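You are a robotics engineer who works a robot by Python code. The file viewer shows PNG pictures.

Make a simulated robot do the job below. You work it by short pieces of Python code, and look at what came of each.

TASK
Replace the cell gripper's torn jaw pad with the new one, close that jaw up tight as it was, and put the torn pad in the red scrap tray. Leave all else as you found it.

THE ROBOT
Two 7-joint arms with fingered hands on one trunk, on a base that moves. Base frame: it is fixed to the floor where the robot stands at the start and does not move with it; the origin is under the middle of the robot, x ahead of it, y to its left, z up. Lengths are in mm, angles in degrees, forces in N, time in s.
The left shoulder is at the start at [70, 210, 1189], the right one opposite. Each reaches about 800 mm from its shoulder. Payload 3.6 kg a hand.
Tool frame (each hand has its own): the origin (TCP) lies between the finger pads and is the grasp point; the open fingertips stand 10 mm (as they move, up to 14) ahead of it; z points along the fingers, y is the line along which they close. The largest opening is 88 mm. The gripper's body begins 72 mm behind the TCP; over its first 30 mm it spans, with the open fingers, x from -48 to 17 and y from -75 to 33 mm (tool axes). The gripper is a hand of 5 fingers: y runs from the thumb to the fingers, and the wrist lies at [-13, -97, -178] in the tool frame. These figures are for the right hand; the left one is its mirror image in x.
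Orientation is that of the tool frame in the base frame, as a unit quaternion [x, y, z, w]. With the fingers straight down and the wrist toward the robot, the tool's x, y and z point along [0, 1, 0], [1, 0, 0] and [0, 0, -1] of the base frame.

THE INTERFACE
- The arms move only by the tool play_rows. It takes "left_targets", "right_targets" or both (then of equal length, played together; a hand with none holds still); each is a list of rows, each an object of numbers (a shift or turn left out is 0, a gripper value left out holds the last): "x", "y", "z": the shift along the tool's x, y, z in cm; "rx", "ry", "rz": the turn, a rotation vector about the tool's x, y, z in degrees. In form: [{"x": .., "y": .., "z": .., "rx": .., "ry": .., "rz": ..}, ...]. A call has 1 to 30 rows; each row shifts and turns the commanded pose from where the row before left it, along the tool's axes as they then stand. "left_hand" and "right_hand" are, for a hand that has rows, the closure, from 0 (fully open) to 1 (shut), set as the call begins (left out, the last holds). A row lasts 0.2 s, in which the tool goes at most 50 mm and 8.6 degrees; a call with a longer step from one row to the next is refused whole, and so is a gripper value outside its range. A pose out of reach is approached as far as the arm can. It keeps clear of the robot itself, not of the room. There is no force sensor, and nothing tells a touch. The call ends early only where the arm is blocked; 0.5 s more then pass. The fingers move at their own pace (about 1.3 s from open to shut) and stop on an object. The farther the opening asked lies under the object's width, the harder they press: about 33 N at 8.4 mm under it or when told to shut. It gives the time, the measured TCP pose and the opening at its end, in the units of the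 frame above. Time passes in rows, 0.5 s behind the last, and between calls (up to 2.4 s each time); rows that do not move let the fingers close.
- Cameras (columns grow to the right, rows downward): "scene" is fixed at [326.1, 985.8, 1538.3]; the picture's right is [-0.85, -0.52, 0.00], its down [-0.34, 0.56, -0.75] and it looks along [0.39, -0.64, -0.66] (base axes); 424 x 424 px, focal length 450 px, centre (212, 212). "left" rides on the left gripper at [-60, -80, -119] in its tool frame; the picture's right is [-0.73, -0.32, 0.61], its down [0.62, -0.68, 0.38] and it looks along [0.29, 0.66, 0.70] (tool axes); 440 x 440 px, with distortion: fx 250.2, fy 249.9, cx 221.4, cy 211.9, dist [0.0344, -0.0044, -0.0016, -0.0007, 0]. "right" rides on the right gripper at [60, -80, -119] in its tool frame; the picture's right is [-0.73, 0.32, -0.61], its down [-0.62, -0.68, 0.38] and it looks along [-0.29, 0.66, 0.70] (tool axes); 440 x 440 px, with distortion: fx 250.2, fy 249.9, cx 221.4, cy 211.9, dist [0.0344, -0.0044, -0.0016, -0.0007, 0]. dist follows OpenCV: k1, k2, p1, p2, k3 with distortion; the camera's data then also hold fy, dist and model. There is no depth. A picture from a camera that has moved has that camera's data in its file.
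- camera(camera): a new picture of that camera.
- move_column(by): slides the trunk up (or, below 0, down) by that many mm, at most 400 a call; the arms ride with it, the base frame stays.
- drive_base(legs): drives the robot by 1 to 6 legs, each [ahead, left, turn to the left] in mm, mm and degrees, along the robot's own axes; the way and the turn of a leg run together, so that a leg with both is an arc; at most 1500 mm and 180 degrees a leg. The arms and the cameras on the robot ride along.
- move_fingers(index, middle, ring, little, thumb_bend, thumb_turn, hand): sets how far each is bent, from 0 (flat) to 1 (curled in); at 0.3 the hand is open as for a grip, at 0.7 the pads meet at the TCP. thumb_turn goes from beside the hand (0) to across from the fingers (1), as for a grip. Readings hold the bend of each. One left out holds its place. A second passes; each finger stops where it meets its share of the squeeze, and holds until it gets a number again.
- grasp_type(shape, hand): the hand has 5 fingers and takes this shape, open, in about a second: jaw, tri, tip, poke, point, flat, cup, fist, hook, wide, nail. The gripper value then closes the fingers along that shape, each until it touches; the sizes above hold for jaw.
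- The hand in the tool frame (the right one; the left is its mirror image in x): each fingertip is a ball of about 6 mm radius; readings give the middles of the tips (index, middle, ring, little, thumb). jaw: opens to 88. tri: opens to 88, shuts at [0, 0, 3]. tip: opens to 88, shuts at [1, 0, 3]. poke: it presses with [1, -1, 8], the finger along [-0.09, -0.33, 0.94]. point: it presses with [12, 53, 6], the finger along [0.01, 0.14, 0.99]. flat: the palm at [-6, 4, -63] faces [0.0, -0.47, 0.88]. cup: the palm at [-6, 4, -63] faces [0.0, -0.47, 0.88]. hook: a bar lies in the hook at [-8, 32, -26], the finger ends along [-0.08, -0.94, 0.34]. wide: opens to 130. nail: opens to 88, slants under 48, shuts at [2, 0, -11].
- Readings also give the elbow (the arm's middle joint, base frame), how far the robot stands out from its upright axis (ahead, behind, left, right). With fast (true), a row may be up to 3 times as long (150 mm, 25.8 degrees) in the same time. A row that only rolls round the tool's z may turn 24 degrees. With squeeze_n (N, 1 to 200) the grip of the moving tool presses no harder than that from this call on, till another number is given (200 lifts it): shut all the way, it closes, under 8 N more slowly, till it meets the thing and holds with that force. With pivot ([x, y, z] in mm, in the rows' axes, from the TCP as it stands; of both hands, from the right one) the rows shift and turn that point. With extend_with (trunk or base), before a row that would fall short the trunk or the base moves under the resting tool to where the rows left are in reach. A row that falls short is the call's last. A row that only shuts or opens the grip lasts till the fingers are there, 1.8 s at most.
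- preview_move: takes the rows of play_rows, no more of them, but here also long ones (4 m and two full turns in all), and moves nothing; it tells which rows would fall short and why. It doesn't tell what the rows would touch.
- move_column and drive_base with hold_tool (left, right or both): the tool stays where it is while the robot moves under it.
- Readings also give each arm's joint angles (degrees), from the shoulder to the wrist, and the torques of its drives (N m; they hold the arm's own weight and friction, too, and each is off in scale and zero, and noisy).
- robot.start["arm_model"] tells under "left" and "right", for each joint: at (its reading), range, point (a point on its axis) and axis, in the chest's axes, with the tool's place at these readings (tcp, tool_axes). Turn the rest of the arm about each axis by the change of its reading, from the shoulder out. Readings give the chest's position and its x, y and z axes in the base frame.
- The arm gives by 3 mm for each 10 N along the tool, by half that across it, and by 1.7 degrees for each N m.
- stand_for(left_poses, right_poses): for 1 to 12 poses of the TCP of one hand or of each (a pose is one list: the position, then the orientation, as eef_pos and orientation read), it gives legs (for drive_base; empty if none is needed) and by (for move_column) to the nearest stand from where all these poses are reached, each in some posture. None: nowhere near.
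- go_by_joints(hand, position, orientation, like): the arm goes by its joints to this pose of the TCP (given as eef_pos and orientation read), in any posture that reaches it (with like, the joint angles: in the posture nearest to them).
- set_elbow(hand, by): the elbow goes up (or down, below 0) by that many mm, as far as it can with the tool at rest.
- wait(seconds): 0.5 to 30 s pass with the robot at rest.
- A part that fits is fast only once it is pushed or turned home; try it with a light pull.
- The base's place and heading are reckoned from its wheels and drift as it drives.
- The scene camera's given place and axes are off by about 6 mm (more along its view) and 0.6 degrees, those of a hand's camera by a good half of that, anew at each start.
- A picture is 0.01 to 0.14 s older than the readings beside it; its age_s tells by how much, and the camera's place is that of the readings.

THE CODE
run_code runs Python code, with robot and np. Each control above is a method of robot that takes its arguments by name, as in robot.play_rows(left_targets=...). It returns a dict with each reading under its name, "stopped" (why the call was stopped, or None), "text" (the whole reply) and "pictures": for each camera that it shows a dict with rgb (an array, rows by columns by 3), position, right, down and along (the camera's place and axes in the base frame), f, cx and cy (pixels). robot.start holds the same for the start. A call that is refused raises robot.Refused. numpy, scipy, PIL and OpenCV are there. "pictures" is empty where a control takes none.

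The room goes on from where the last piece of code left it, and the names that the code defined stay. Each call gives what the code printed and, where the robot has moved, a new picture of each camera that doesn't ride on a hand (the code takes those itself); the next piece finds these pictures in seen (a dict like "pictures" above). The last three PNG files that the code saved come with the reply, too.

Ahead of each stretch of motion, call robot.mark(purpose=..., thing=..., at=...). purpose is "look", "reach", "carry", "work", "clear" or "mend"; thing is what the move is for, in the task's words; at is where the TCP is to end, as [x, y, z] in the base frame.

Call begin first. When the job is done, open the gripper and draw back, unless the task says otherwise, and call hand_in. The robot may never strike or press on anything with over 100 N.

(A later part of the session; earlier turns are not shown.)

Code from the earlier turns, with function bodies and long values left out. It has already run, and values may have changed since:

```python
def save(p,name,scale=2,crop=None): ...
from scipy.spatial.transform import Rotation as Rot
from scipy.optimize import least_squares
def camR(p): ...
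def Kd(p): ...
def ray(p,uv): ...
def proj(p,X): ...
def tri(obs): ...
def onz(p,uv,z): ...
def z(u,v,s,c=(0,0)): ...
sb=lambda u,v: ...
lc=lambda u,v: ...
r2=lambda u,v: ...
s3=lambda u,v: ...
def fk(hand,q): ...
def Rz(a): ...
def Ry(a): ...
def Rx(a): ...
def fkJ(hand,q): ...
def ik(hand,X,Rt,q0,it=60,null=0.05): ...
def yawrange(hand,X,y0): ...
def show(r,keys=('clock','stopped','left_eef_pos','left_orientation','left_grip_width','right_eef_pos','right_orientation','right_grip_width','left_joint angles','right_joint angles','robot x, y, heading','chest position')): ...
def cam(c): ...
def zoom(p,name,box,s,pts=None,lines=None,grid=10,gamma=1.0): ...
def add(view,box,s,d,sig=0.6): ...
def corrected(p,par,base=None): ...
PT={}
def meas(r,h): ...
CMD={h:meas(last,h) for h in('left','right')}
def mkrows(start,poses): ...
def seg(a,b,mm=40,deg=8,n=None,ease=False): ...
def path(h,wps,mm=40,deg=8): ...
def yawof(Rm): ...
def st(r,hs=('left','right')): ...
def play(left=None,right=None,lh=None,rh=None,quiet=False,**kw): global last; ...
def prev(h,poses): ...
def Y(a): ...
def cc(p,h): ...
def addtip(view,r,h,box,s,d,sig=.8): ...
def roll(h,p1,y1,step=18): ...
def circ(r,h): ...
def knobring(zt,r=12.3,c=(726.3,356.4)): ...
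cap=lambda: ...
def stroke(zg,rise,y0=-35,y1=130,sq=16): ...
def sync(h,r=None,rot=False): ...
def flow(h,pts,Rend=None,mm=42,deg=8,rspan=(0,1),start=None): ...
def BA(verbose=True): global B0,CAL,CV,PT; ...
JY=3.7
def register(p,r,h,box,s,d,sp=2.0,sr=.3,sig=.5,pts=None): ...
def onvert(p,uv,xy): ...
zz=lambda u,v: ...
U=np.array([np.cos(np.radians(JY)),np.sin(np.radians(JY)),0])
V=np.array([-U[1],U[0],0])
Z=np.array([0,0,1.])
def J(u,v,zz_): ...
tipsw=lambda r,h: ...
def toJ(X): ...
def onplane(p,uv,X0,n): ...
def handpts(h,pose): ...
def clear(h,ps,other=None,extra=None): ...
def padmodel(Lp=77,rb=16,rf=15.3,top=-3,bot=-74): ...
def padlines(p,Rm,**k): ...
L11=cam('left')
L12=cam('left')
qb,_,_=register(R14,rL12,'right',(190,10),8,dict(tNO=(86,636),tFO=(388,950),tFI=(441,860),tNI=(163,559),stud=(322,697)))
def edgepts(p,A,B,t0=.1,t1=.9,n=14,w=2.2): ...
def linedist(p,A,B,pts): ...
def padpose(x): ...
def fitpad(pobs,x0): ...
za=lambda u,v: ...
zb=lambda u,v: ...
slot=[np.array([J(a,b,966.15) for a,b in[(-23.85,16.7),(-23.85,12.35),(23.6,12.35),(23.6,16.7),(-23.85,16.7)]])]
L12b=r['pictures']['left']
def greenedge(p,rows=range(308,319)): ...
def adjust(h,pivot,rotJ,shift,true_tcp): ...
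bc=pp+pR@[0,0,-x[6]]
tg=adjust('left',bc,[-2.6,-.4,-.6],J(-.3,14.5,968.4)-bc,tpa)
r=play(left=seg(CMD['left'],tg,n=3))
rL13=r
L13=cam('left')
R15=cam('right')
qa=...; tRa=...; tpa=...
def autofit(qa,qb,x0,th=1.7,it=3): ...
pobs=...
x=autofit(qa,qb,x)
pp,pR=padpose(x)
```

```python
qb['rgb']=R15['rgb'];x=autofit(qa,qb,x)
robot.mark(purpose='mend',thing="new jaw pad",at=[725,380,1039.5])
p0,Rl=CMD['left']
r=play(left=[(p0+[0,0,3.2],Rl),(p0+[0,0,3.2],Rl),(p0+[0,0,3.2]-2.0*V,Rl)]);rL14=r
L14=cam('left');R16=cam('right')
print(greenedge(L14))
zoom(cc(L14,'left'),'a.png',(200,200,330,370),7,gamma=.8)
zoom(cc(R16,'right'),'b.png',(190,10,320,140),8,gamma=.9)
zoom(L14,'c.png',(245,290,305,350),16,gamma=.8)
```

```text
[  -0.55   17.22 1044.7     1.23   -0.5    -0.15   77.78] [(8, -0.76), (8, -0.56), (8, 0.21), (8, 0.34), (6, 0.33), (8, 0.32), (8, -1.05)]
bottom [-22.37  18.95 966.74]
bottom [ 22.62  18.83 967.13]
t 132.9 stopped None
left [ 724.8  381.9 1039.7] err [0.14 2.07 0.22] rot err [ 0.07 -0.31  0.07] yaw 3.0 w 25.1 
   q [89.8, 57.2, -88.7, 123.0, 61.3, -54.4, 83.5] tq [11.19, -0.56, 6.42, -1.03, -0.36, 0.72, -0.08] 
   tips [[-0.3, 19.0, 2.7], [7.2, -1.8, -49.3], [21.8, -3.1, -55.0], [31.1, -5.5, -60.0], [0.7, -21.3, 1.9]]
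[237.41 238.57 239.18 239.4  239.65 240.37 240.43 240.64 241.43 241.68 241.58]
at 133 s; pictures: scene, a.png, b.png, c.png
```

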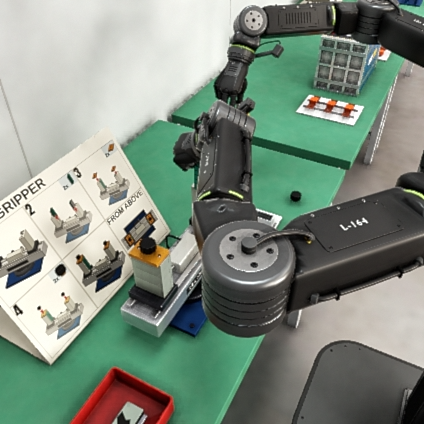

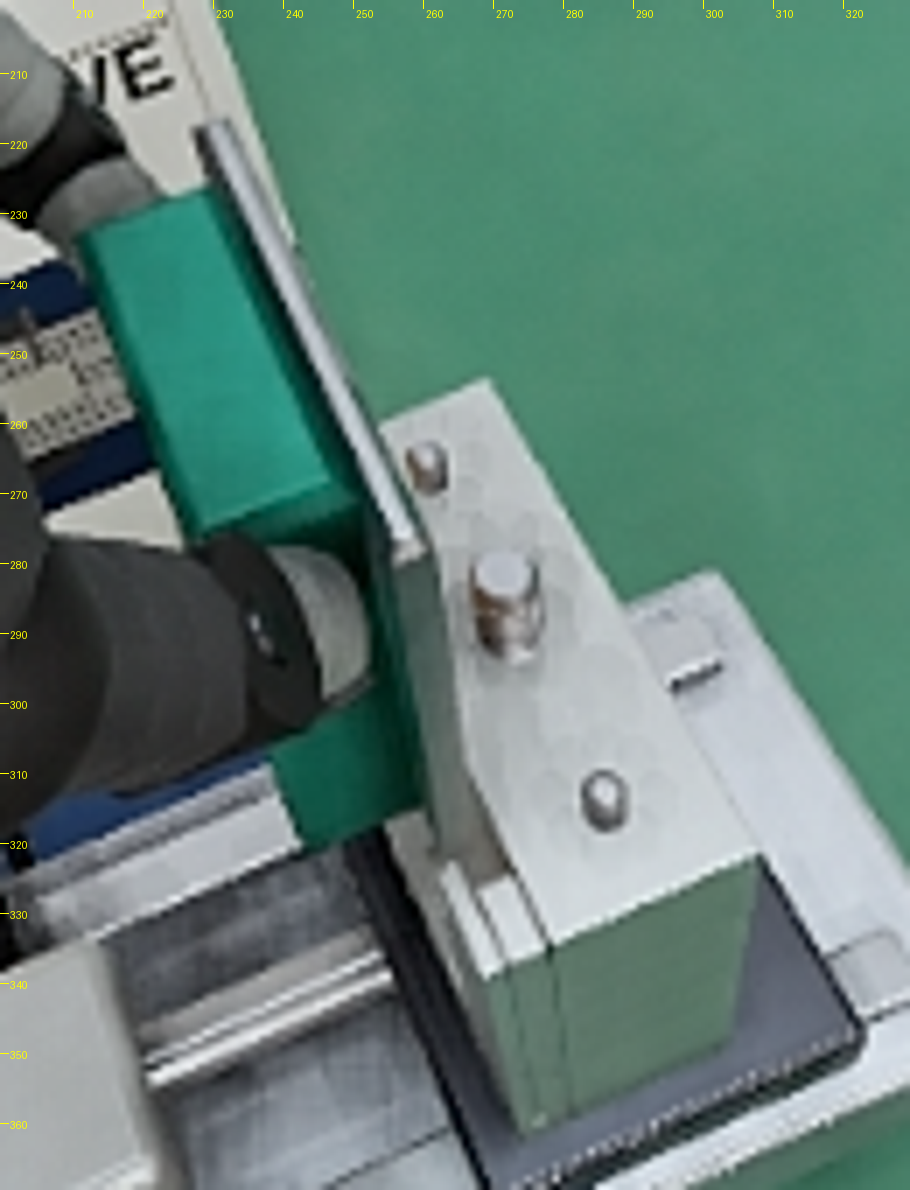

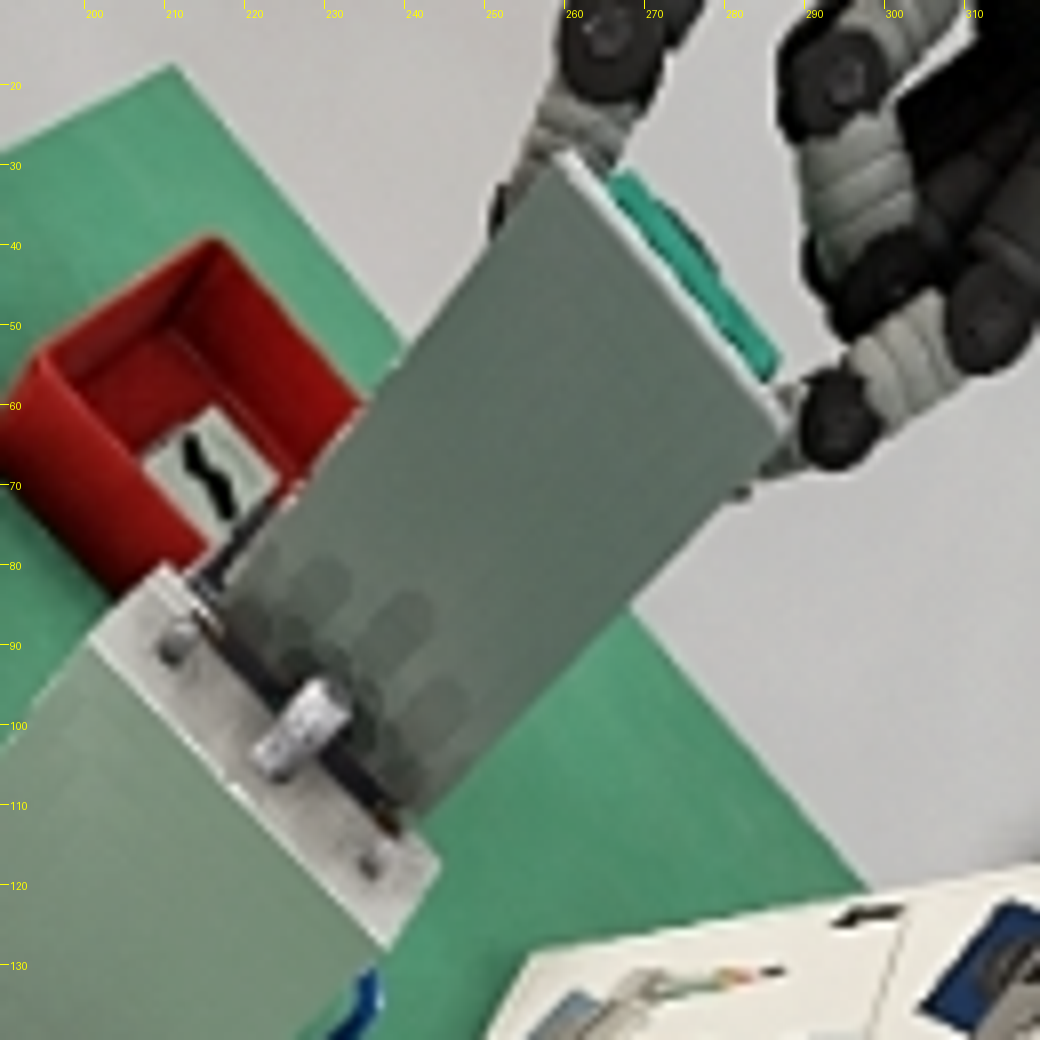

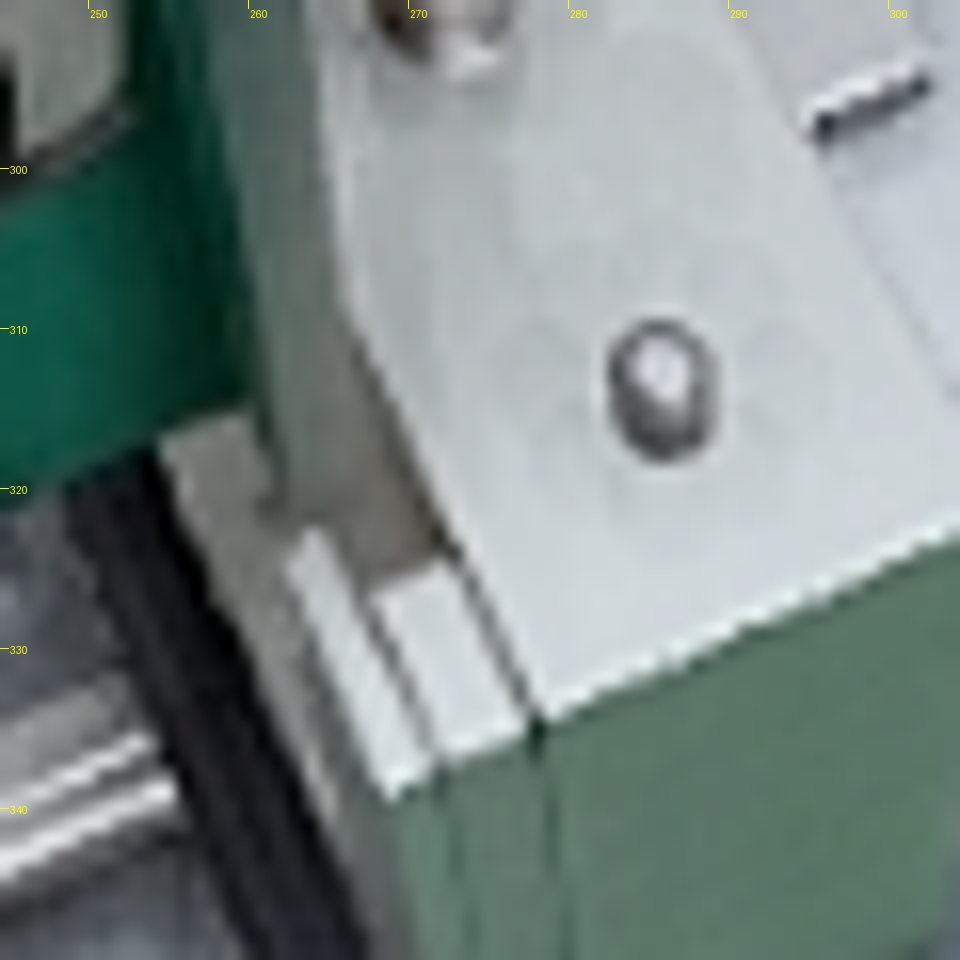

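```python
pp,pR=padpose(x);PADT=(tRa.T@(pp-tpa),tRa.T@pR);LP=x[6]
qa,tpa,tRa=register(L14,rL14,'left',(200,200),7,dict(tFO=(488,376),tNO=(760,854),tNI=(484,980),stud=(506,575),jbNI=(520,1138),jbNO=(730,1044),slotNF=(472,890),slotNB=(512,875)))
pp,pR=tpa+tRa@PADT[0],tRa@PADT[1]
def rep(pp,pR):
    print('top',toJ(pp),'lean',np.degrees(Rot.from_matrix(Rz(-JY)@pR).as_rotvec()))
    for u_ in(-22.5,22.5):print('bottom',toJ(pp+pR@[u_,0,-LP]))
rep(pp,pR)
qb['rgb']=R16['rgb']
zoom(qa,'a.png',(235,285,305,345),14,gamma=.7,lines=padlines(pp,pR,Lp=LP,top=-2,bot=2-LP)+slot)
zoom(qb,'b.png',(195,60,265,130),14,gamma=.9,lines=padlines(pp,pR,Lp=LP)[:12]+slot)
```

```text
shift [ 0.38  0.6  -0.49 -0.01  0.19  0.18] res [[-0.0, 0.1], [0.0, -0.4], [-0.0, 0.0], [-0.2, 0.1], [0.4, 0.3], [-0.3, -0.0], [0.3, 0.0], [-0.1, -0.1]]
top [  -0.05   16.38 1047.59] lean [ 1.08 -0.45 -0.13]
bottom [-21.94  17.89 969.65]
bottom [ 23.06  17.78 970.  ]
at 133 s; pictures: a.png, b.png
```

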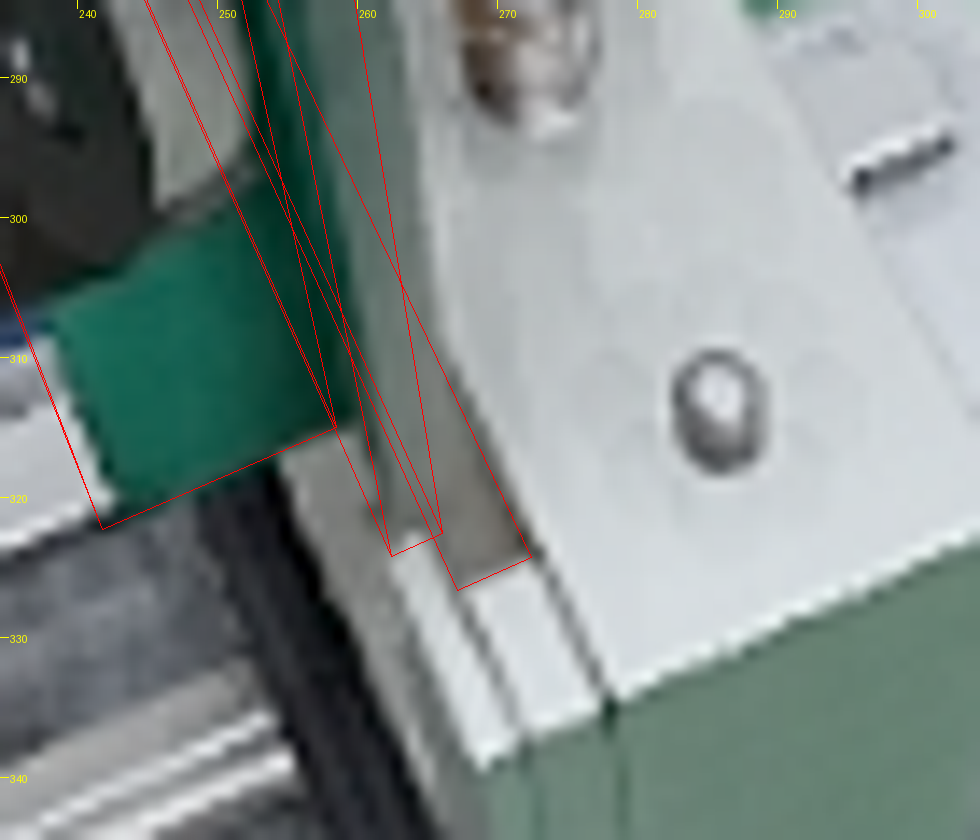

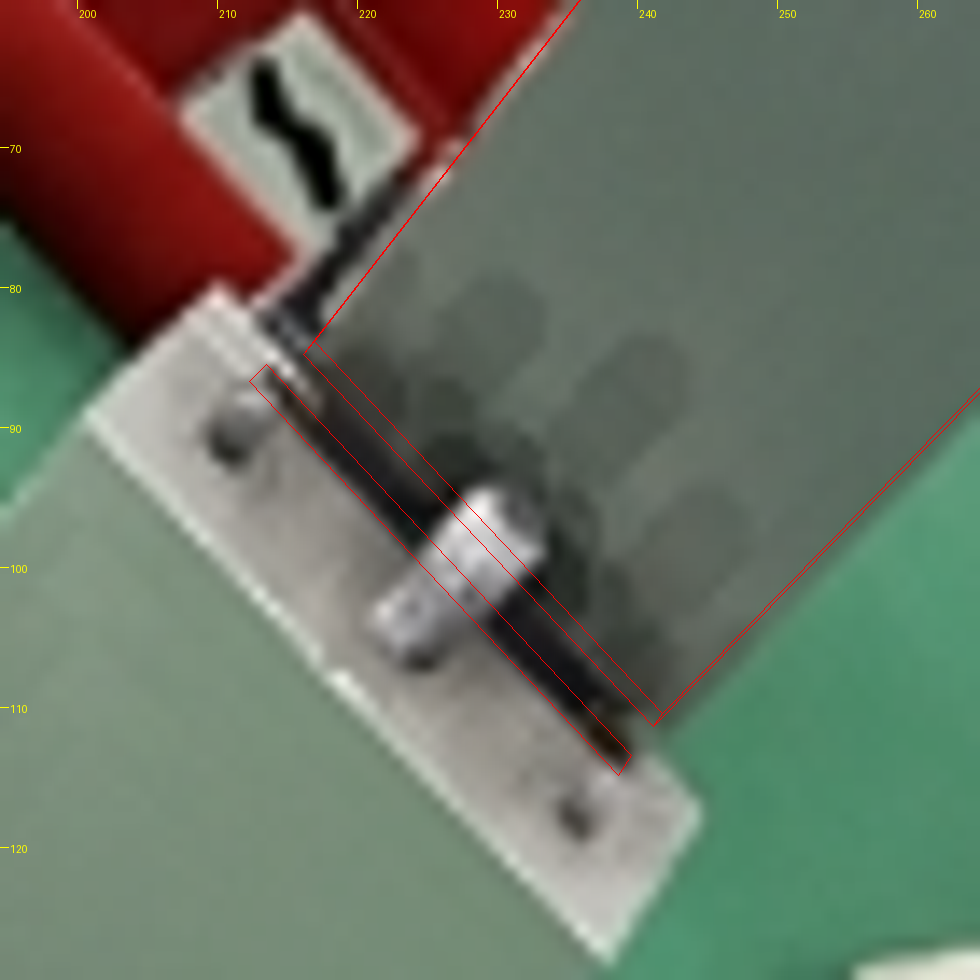

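```python
robot.mark(purpose='work',thing="new jaw pad",at=J(0,25,955).tolist())
p0,Rl=CMD['left'];p1=p0-2.9*V-0.7*U
r=play(left=[(p1,Rl),(p1,Rl)]);rL15=r
L15=cam('left');R17=cam('right')
print(greenedge(L15))
def autoreg(p,r,h,edges,init=None,sp=2.,sr=.3,w=(3.5,2.,1.5)):
    pc=cc(p,h);tp,tR=meas(r,h);cR=camR(pc);cp=pc['position']
    def mk(x):
        dR=Rot.from_rotvec(np.radians(x[3:])).as_matrix();q=dict(pc);q['position']=tp+x[:3]+dR@(cp-tp);q['right'],q['down'],q['along']=(dR@cR).T;return q,dR
    xx=np.zeros(6) if init is None else np.array(init,float)
    for ww in w:
        q,_=mk(xx);ep=[edgepts(q,A,B,t0,t1,8,ww) for A,B,t0,t1 in edges]
        f=lambda y:np.r_[np.concatenate([linedist(mk(y)[0],A,B,e)/.7 for (A,B,_,_),e in zip(edges,ep)]),y[:3]/sp,y[3:]/sr]
        xx=least_squares(f,xx,loss='soft_l1').x
    q,dR=mk(xx);print('reg',xx,[(len(e),round(float(np.mean(linedist(q,A,B,e))),2)) for (A,B,_,_),e in zip(edges,ep) if len(e)]);return q,tp+xx[:3],dR@tR
JE=[(PT['tFO'],PT['tNO'],.05,.4),(PT['tNO'],PT['tNI'],.1,.7),(PT['tFO'],PT['tFI'],.1,.6),(PT['tNO'],PT['jbNO'],.2,.9),(PT['jbNO'],PT['jbNI'],.1,.7),(PT['tFO'],PT['tNO'],.7,.95)]
for Lx,rx in((L14,rL14),(L15,rL15)):
    qa,tpa,tRa=autoreg(Lx,rx,'left',JE);pp,pR=tpa+tRa@PADT[0],tRa@PADT[1];rep(pp,pR)
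qb['rgb']=R17['rgb']
zoom(qa,'a.png',(235,285,305,345),14,gamma=.7,lines=padlines(pp,pR,Lp=LP,top=-2,bot=2-LP)+slot)
zoom(qb,'b.png',(195,60,265,130),14,gamma=.9,lines=slot)
zoom(L15,'c.png',(245,290,305,350),16,gamma=.8)
```

```text
t 133.6 stopped None
left [ 724.   378.  1040.2] err [-0.14  1.1   0.72] rot err [ 0.07 -0.31  0.07] yaw 3.0 w 25.1 
   q [89.7, 56.8, -88.6, 123.2, 60.8, -54.8, 84.2] tq [10.68, -0.21, 6.62, -1.0, -0.42, 0.71, -0.05] 
   tips [[-0.3, 19.0, 2.7], [7.2, -1.8, -49.3], [21.8, -3.1, -55.0], [31.1, -5.5, -60.0], [0.0, -20.8, 1.1]]
[239.48 240.09 240.36 240.66 240.68 241.69 241.73 242.61 242.63 243.44 243.51]
reg [-0.07  0.51 -0.38  0.03 -0.19  0.1 ] [(8, -0.08), (8, 0.06), (7, -0.02), (8, -0.04), (8, -0.07), (8, 0.04)]
top [  -0.58   16.31 1047.7 ] lean [ 1.09 -0.83 -0.21]
bottom [-21.94  17.88 969.61]
bottom [ 23.06  17.71 970.26]
reg [-0.26  1.   -0.61  0.05 -0.21  0.02] [(8, -0.03), (8, 0.07), (6, -0.08), (8, -0.02), (8, -0.07), (8, 0.03)]
top [  -1.8    12.97 1047.97] lean [ 1.11 -0.86 -0.29]
bottom [-23.13  14.59 969.87]
bottom [ 21.86  14.36 970.54]
at 134 s; pictures: scene, a.png, b.png, c.png
```

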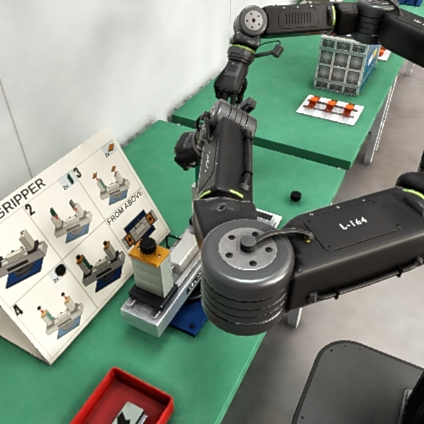

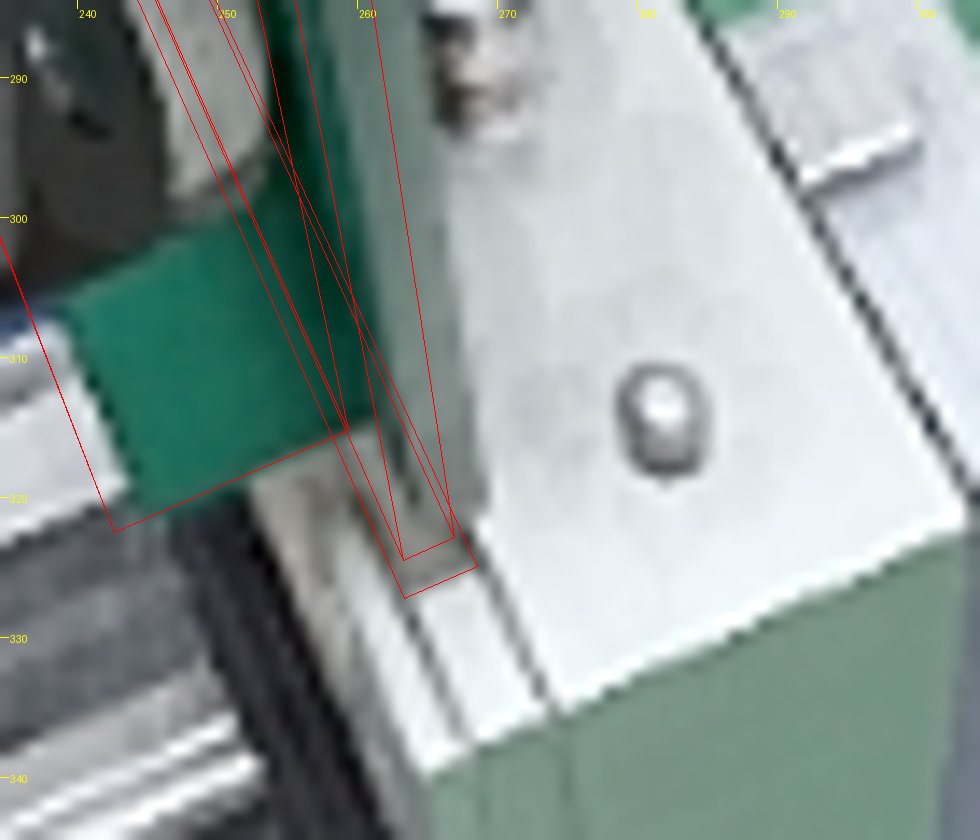

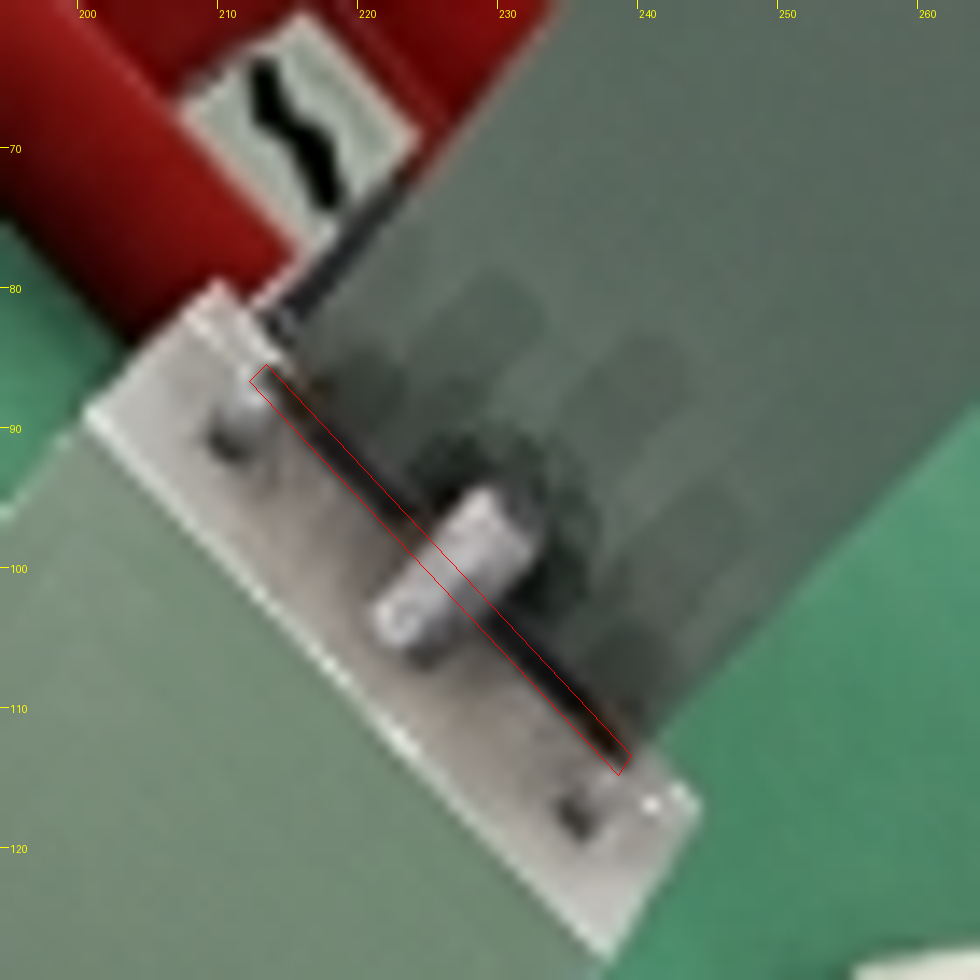

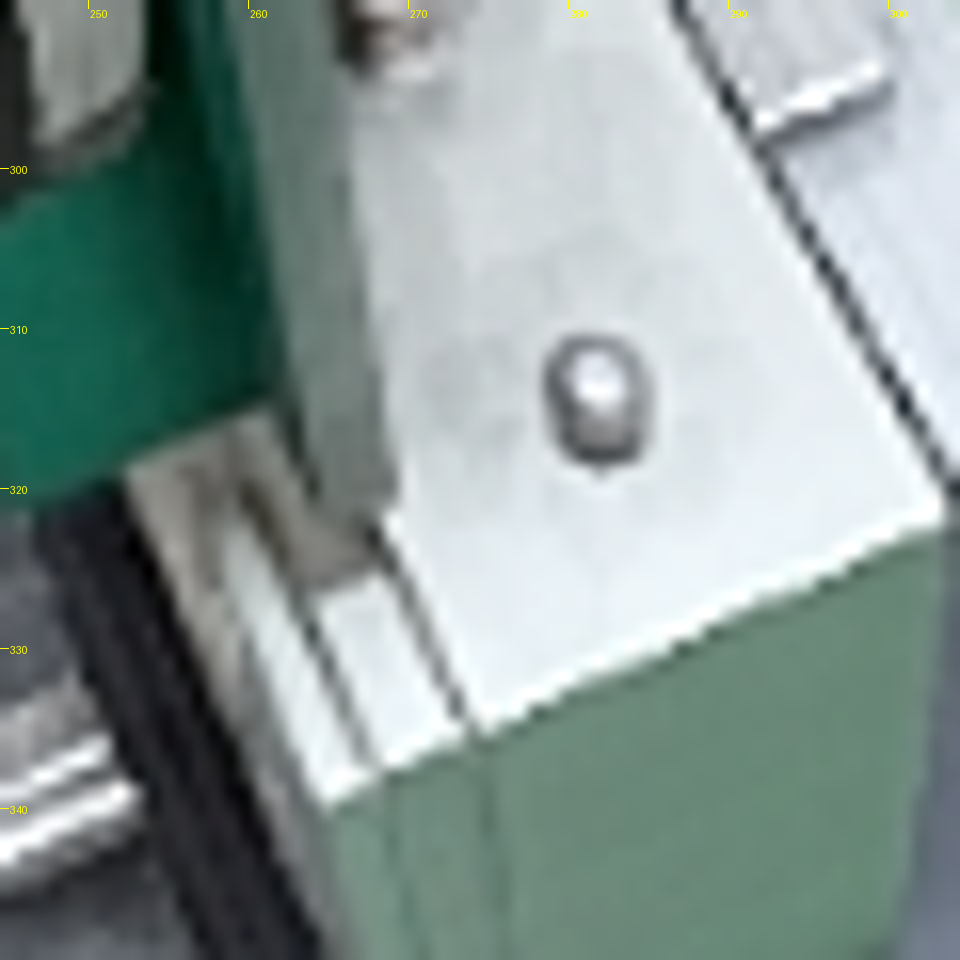

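```python
def autofit2(qa,qb,x0,th=1.8,hw=23.0,it=3,rf=15.0):
    x=np.array(x0,float)
    def E(x):
        Lp=x[6]
        return [(qa,(-hw,-th,0),(hw,-th,0),.15,.9,.4),(qa,(-hw,-th,0),(-hw,-th,-Lp),.1,.85,.3),
                (qa,(-16,rf,-2),(-16,rf,2-Lp),.62,.95,.5),(qa,(-16,rf,2-Lp),(-16,2,2-Lp),.15,.8,.5),(qa,(16,rf,-2),(-16,rf,-2),.1,.8,.7),(qa,(16,rf,-1.5),(16,2,-1.5),.2,.8,.9),
                (qb,(-hw,-th,0),(-hw,-th,-Lp),.25,.85,.4),(qb,(hw,-th,0),(hw,-th,-Lp),.2,.9,.4),(qb,(-hw,-th,0),(hw,-th,0),.2,.8,.6)]
    for k in range(it):
        p,Rm=padpose(x);ep=[edgepts(q,p+Rm@A,p+Rm@B,t0,t1,8,2.3) for q,A,B,t0,t1,sg in E(x)]
        def f(y):
            p,Rm=padpose(y);res=[linedist(q,p+Rm@A,p+Rm@B,e)/sg/2 for (q,A,B,t0,t1,sg),e in zip(E(y),ep)]
            return np.r_[np.concatenate(res),(y[6]-78)/.7,(y[:3]-x0[:3])/2,(y[3:6]-x0[3:6])/3]
        x=least_squares(f,x,loss='soft_l1').x
    p,Rm=padpose(x);print(x,[(len(e),round(float(np.mean(linedist(q,p+Rm@A,p+Rm@B,e))),2)) for (q,A,B,t0,t1,sg),e in zip(E(x),ep) if len(e)])
    for u_ in(-22.5,22.5):print('bottom',toJ(p+Rm@[u_,0,-x[6]]))
    return x
def tox(pp,pR): return np.r_[toJ(pp),np.degrees(Rot.from_matrix(Rz(-JY)@pR).as_rotvec()),LP]
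x=autofit2(qa,qb,tox(pp,pR)+[0,-.7,0,0,0,0,0]);pp,pR=padpose(x)
def padl2(p,Rm,Lp,th=1.8,hw=23):
    c=[np.array([a,b,d],float) for a in(-hw,hw) for b in(-th,th) for d in(0,-Lp)]
    return [p+np.array([c[i],c[j]])@Rm.T for i in range(8) for j in range(i+1,8) if bin(i^j).count('1')==1]
zoom(qa,'a.png',(205,205,305,345),8,gamma=.7,lines=padl2(pp,pR,x[6])+slot)
zoom(qb,'b.png',(195,15,305,135),9,gamma=.9,lines=padl2(pp,pR,x[6])+slot)
```

```text
[  -0.69   13.04 1049.23    0.99   -0.11    3.87   78.17] [(7, -0.8), (8, -0.18), (8, 0.25), (8, 0.09), (7, -1.23), (8, -0.16), (8, 0.39), (8, -0.52), (8, -0.27)]
bottom [-23.04  12.88 971.02]
bottom [ 21.86  15.92 971.13]
at 134 s; pictures: a.png, b.png
```

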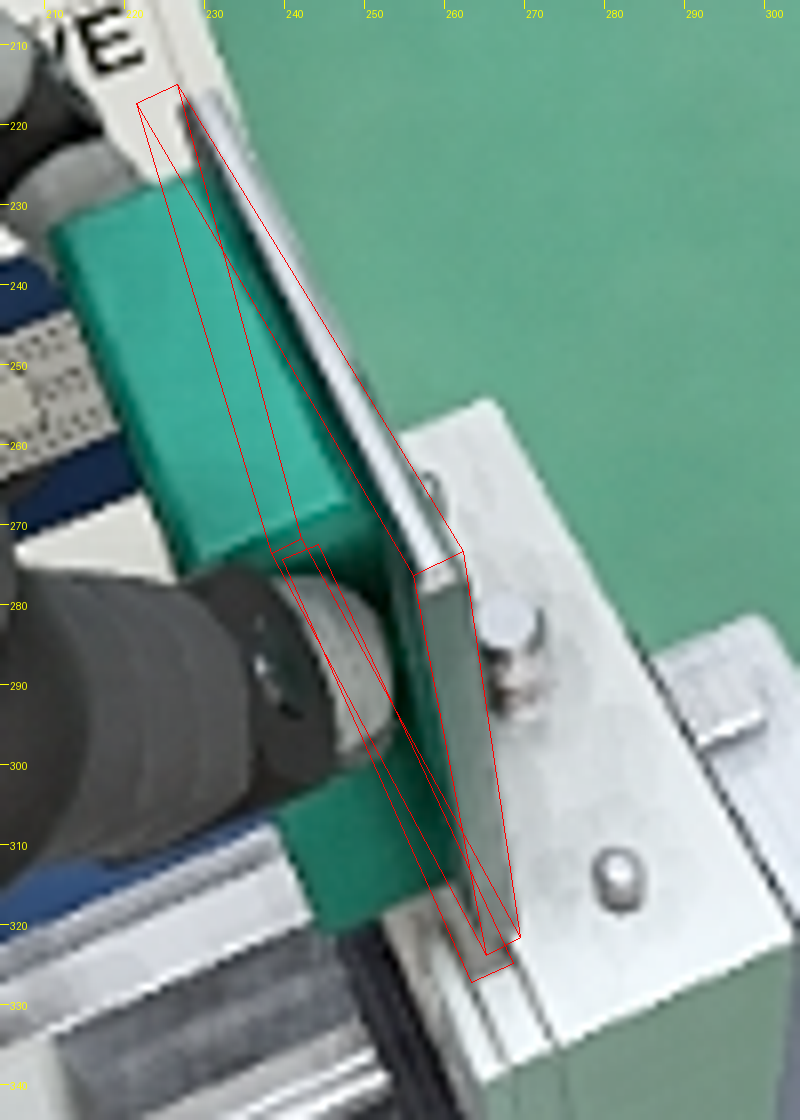

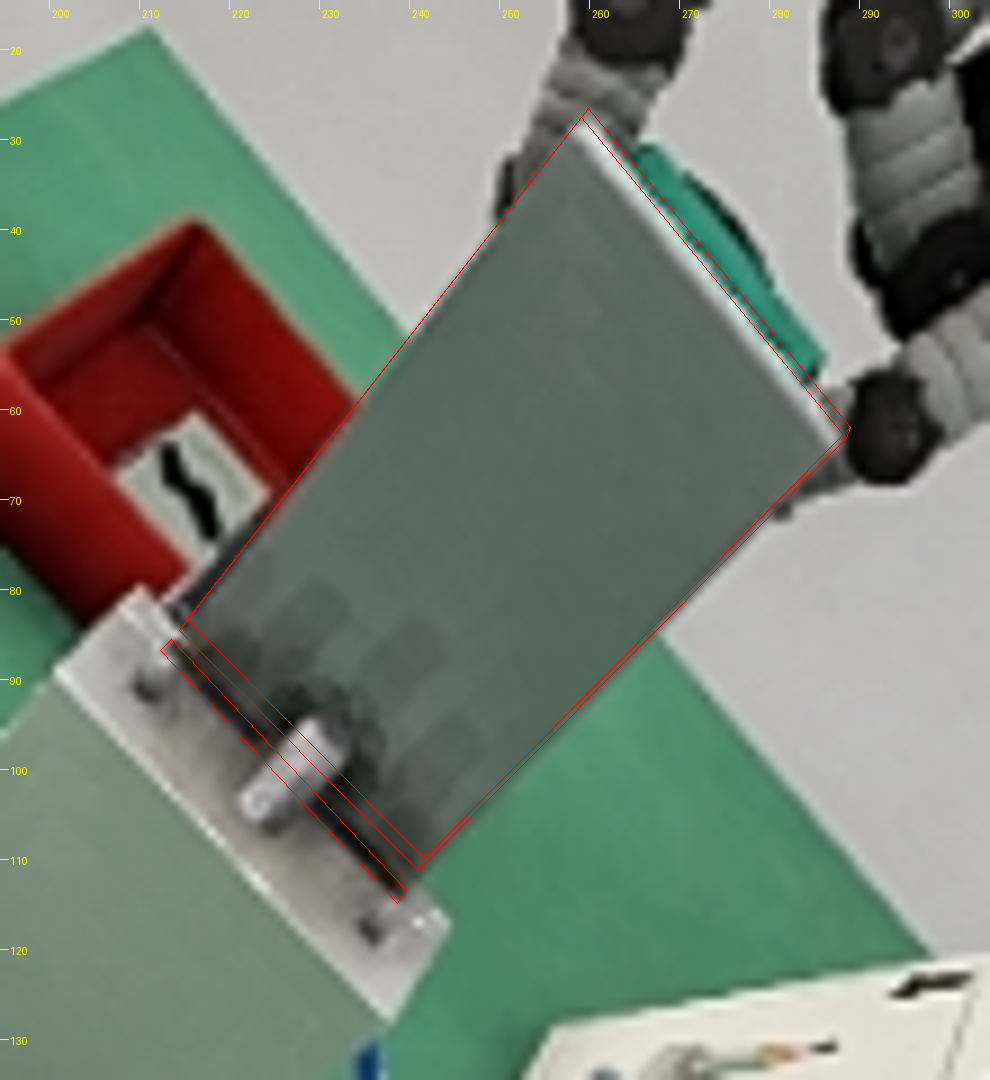

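```python
zc=lambda u,v:np.array(z(u,v,8,(205,205)));zd=lambda u,v:np.array(z(u,v,9,(195,15)))
pobs=[(qa,(22.5,0,0),zc(202,99),.4),(qa,(-22.5,0,0),zc(439,573),.4),(qa,(-22.5,0,-77),np.array(z(356,516,16,(245,290))),.4),(qa,(-16,15.0,-75),zc(318,936),.8),(qa,(16,15.0,-2),zc(50,226),.9),
 (qb,(-23,-1.5,0),zd(573,128),.6),(qb,(23,-1.5,0),zd(846,442),.6),(qb,(-23,-1.5,-77),zd(180,626),.8),(qb,(23,-1.5,-77),zd(417,872),.8)]
x=fitpad(pobs,x);pp,pR=padpose(x);LP=x[6];rep(pp,pR)
zoom(qa,'a.png',(205,205,305,345),8,gamma=.7,lines=padl2(pp,pR,x[6])+slot)
```

```text
[  -1.22   11.51 1048.24    1.15   -0.63   -0.13   76.79] [-0.9 -1.7  0.2  0.  -0.2  0.6  0.3 -1.   0.5  1.7 -0.4 -1.4 -2.1  0.8  0.3  0.3 -0.1  0.5 -0.8]
top [  -1.22   11.51 1048.24] lean [ 1.15 -0.63 -0.13]
bottom [-22.87  13.11 971.22]
bottom [ 22.13  13.   971.72]
at 134 s; pictures: a.png
```

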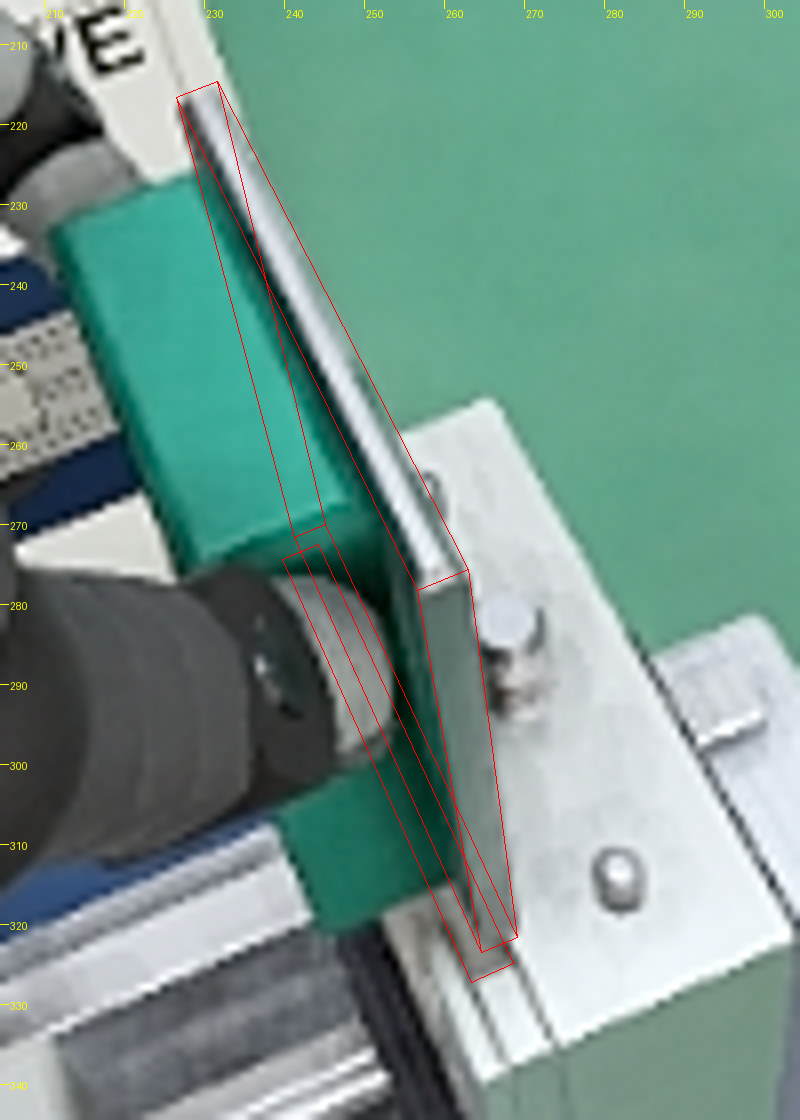

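```python
PADT=(tRa.T@(pp-tpa),tRa.T@pR);g15=greenedge(L15)
p0,Rl=CMD['left'];p1=p0+1.5*V+0.2*U-3.2*Z
r=play(left=[(p0+1.5*V+.2*U-1.2*Z,Rl),(p1,Rl)]);rL16=r
L16=cam('left');R18=cam('right')
print(np.mean(greenedge(L16)-g15))
qa,tpa,tRa=autoreg(L16,rL16,'left',JE);pp,pR=tpa+tRa@PADT[0],tRa@PADT[1];rep(pp,pR)
qb['rgb']=R18['rgb']
zoom(qa,'a.png',(205,205,305,345),8,gamma=.7,lines=padl2(pp,pR,LP)+slot)
zoom(qb,'b.png',(195,60,265,130),14,gamma=.9,lines=slot)
zoom(L16,'c.png',(245,290,305,350),16,gamma=.8)
```

```text
t 134.6 stopped None
left [ 725.9  379.9 1036.3] err [1.65 1.49 0.02] rot err [ 0.07 -0.31  0.07] yaw 3.0 w 25.1 
   q [89.2, 57.0, -88.8, 123.1, 60.4, -54.4, 84.1] tq [10.86, 0.1, 6.57, -0.57, -0.36, 0.79, -0.06] 
   tips [[-0.3, 19.0, 2.7], [7.2, -1.8, -49.3], [21.8, -3.1, -55.0], [31.1, -5.5, -60.0], [0.0, -20.8, 1.1]]
0.3448461082750937
reg [-1.05 -0.1  -1.38  0.01 -0.13  0.06] [(8, -0.02), (8, 0.03), (7, 0.12), (8, 0.02), (3, -0.16), (8, -0.1)]
top [  -0.04   12.25 1043.57] lean [ 1.11 -0.55 -0.1 ]
bottom [-21.8   13.79 966.59]
bottom [ 23.2   13.71 967.02]
at 135 s; pictures: scene, a.png, b.png, c.png
```

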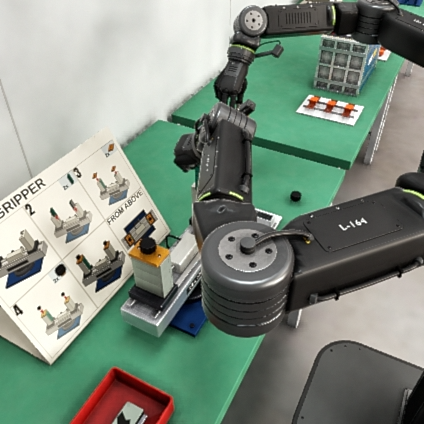

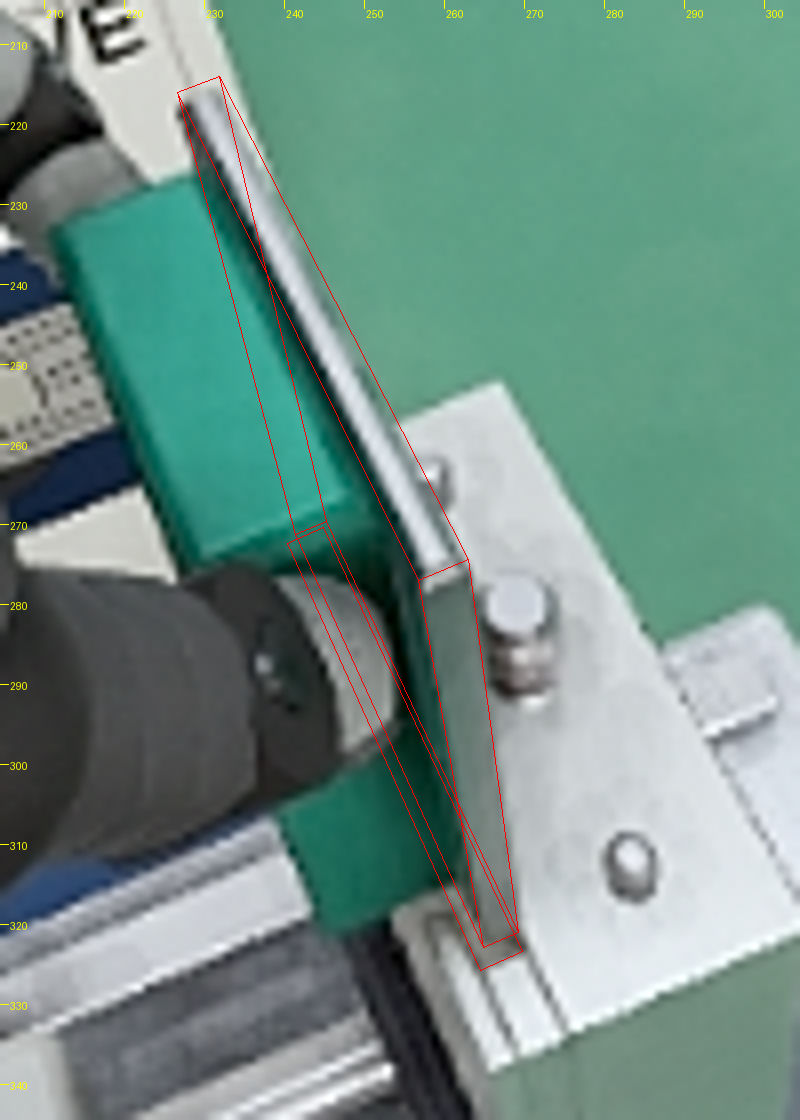

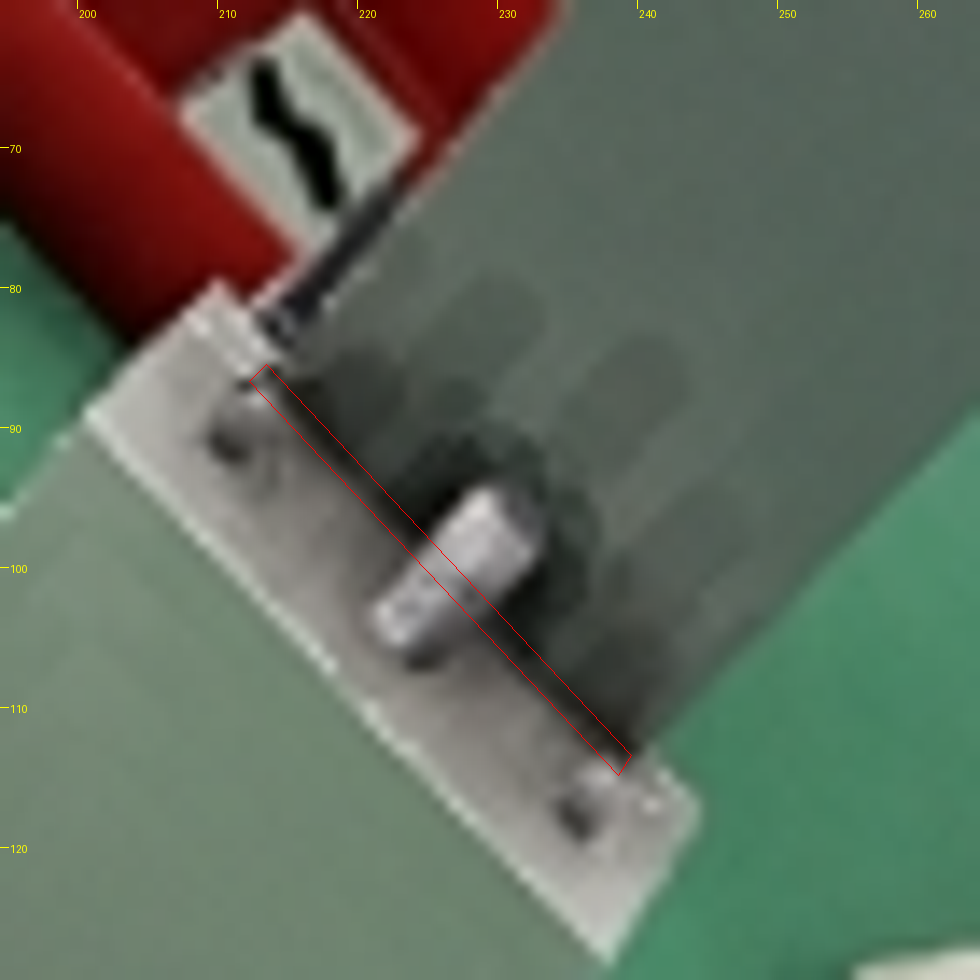

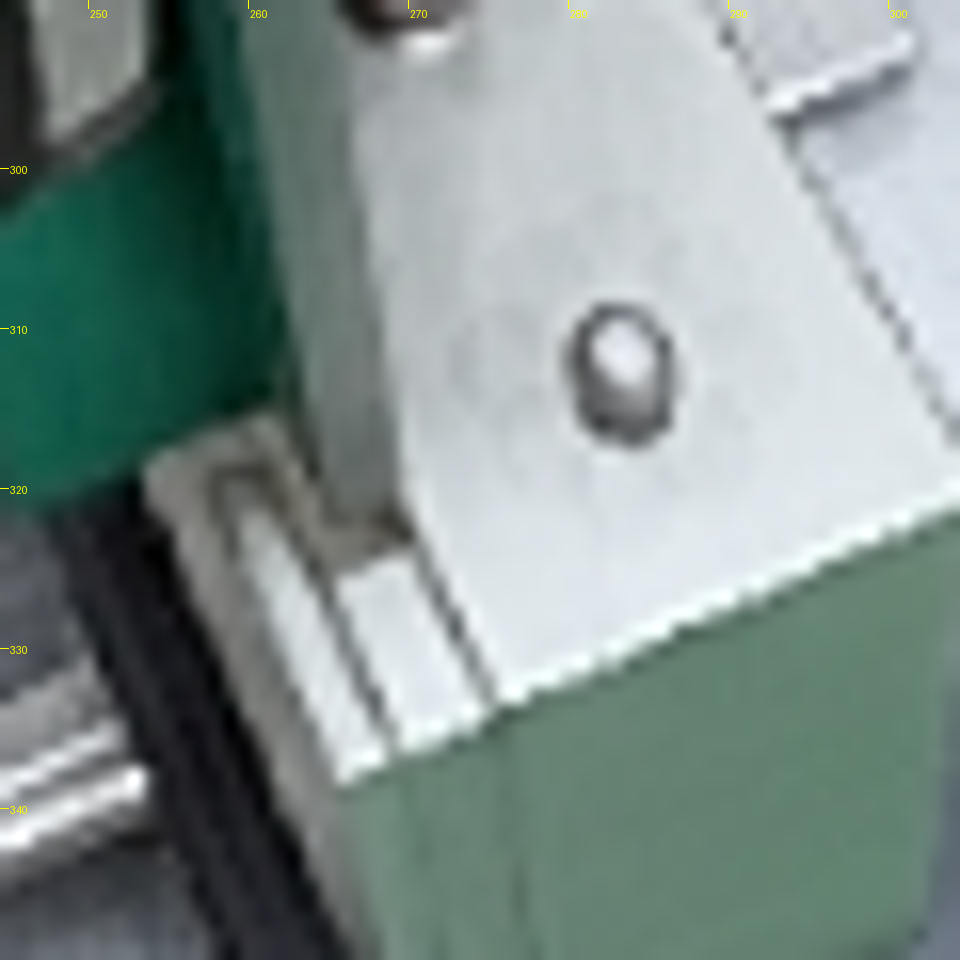

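```python
p0,Rl=CMD['left'];p1=p0+1.1*V-0.8*U
r=play(left=[(p1,Rl),(p1,Rl),(p1-1.5*Z,Rl),(p1-3.5*Z+.2*V,Rl),(p1-6*Z+.4*V,Rl)]);rL17=r
L17=cam('left');R19=cam('right')
print(np.mean(greenedge(L17)-g15))
qa,tpa,tRa=autoreg(L17,rL17,'left',JE);pp,pR=tpa+tRa@PADT[0],tRa@PADT[1];rep(pp,pR)
qb['rgb']=R19['rgb']
zoom(qa,'a.png',(205,205,305,345),8,gamma=.7,lines=padl2(pp,pR,LP)+slot)
zoom(qb,'b.png',(195,20,305,130),9,gamma=.9,lines=padl2(pp,pR,LP))
zoom(L17,'c.png',(245,290,305,350),16,gamma=.8)
```

```text
t 136.0 stopped None
left [ 724.4  382.2 1029.3] err [ 1.05  2.35 -0.98] rot err [ 0.07 -0.31  0.07] yaw 3.0 w 25.1 
   q [88.5, 57.5, -89.0, 123.3, 59.6, -53.7, 84.0] tq [10.76, 0.66, 6.47, -0.8, -0.37, 0.79, -0.03] 
   tips [[-0.3, 19.0, 2.7], [7.2, -1.8, -49.3], [21.8, -3.1, -55.0], [31.1, -5.5, -60.0], [0.0, -20.8, 1.1]]
1.7420674832332954
reg [ 0.6  -0.18 -0.11 -0.11 -0.19 -0.01] [(8, 0.04), (8, 0.04), (7, -0.01), (8, 0.05), (8, -0.08), (8, -0.13)]
top [   0.23   14.47 1037.87] lean [ 1.   -0.6  -0.16]
bottom [-21.46  15.87 960.86]
bottom [ 23.54  15.74 961.33]
at 136 s; pictures: scene, a.png, b.png, c.png
```

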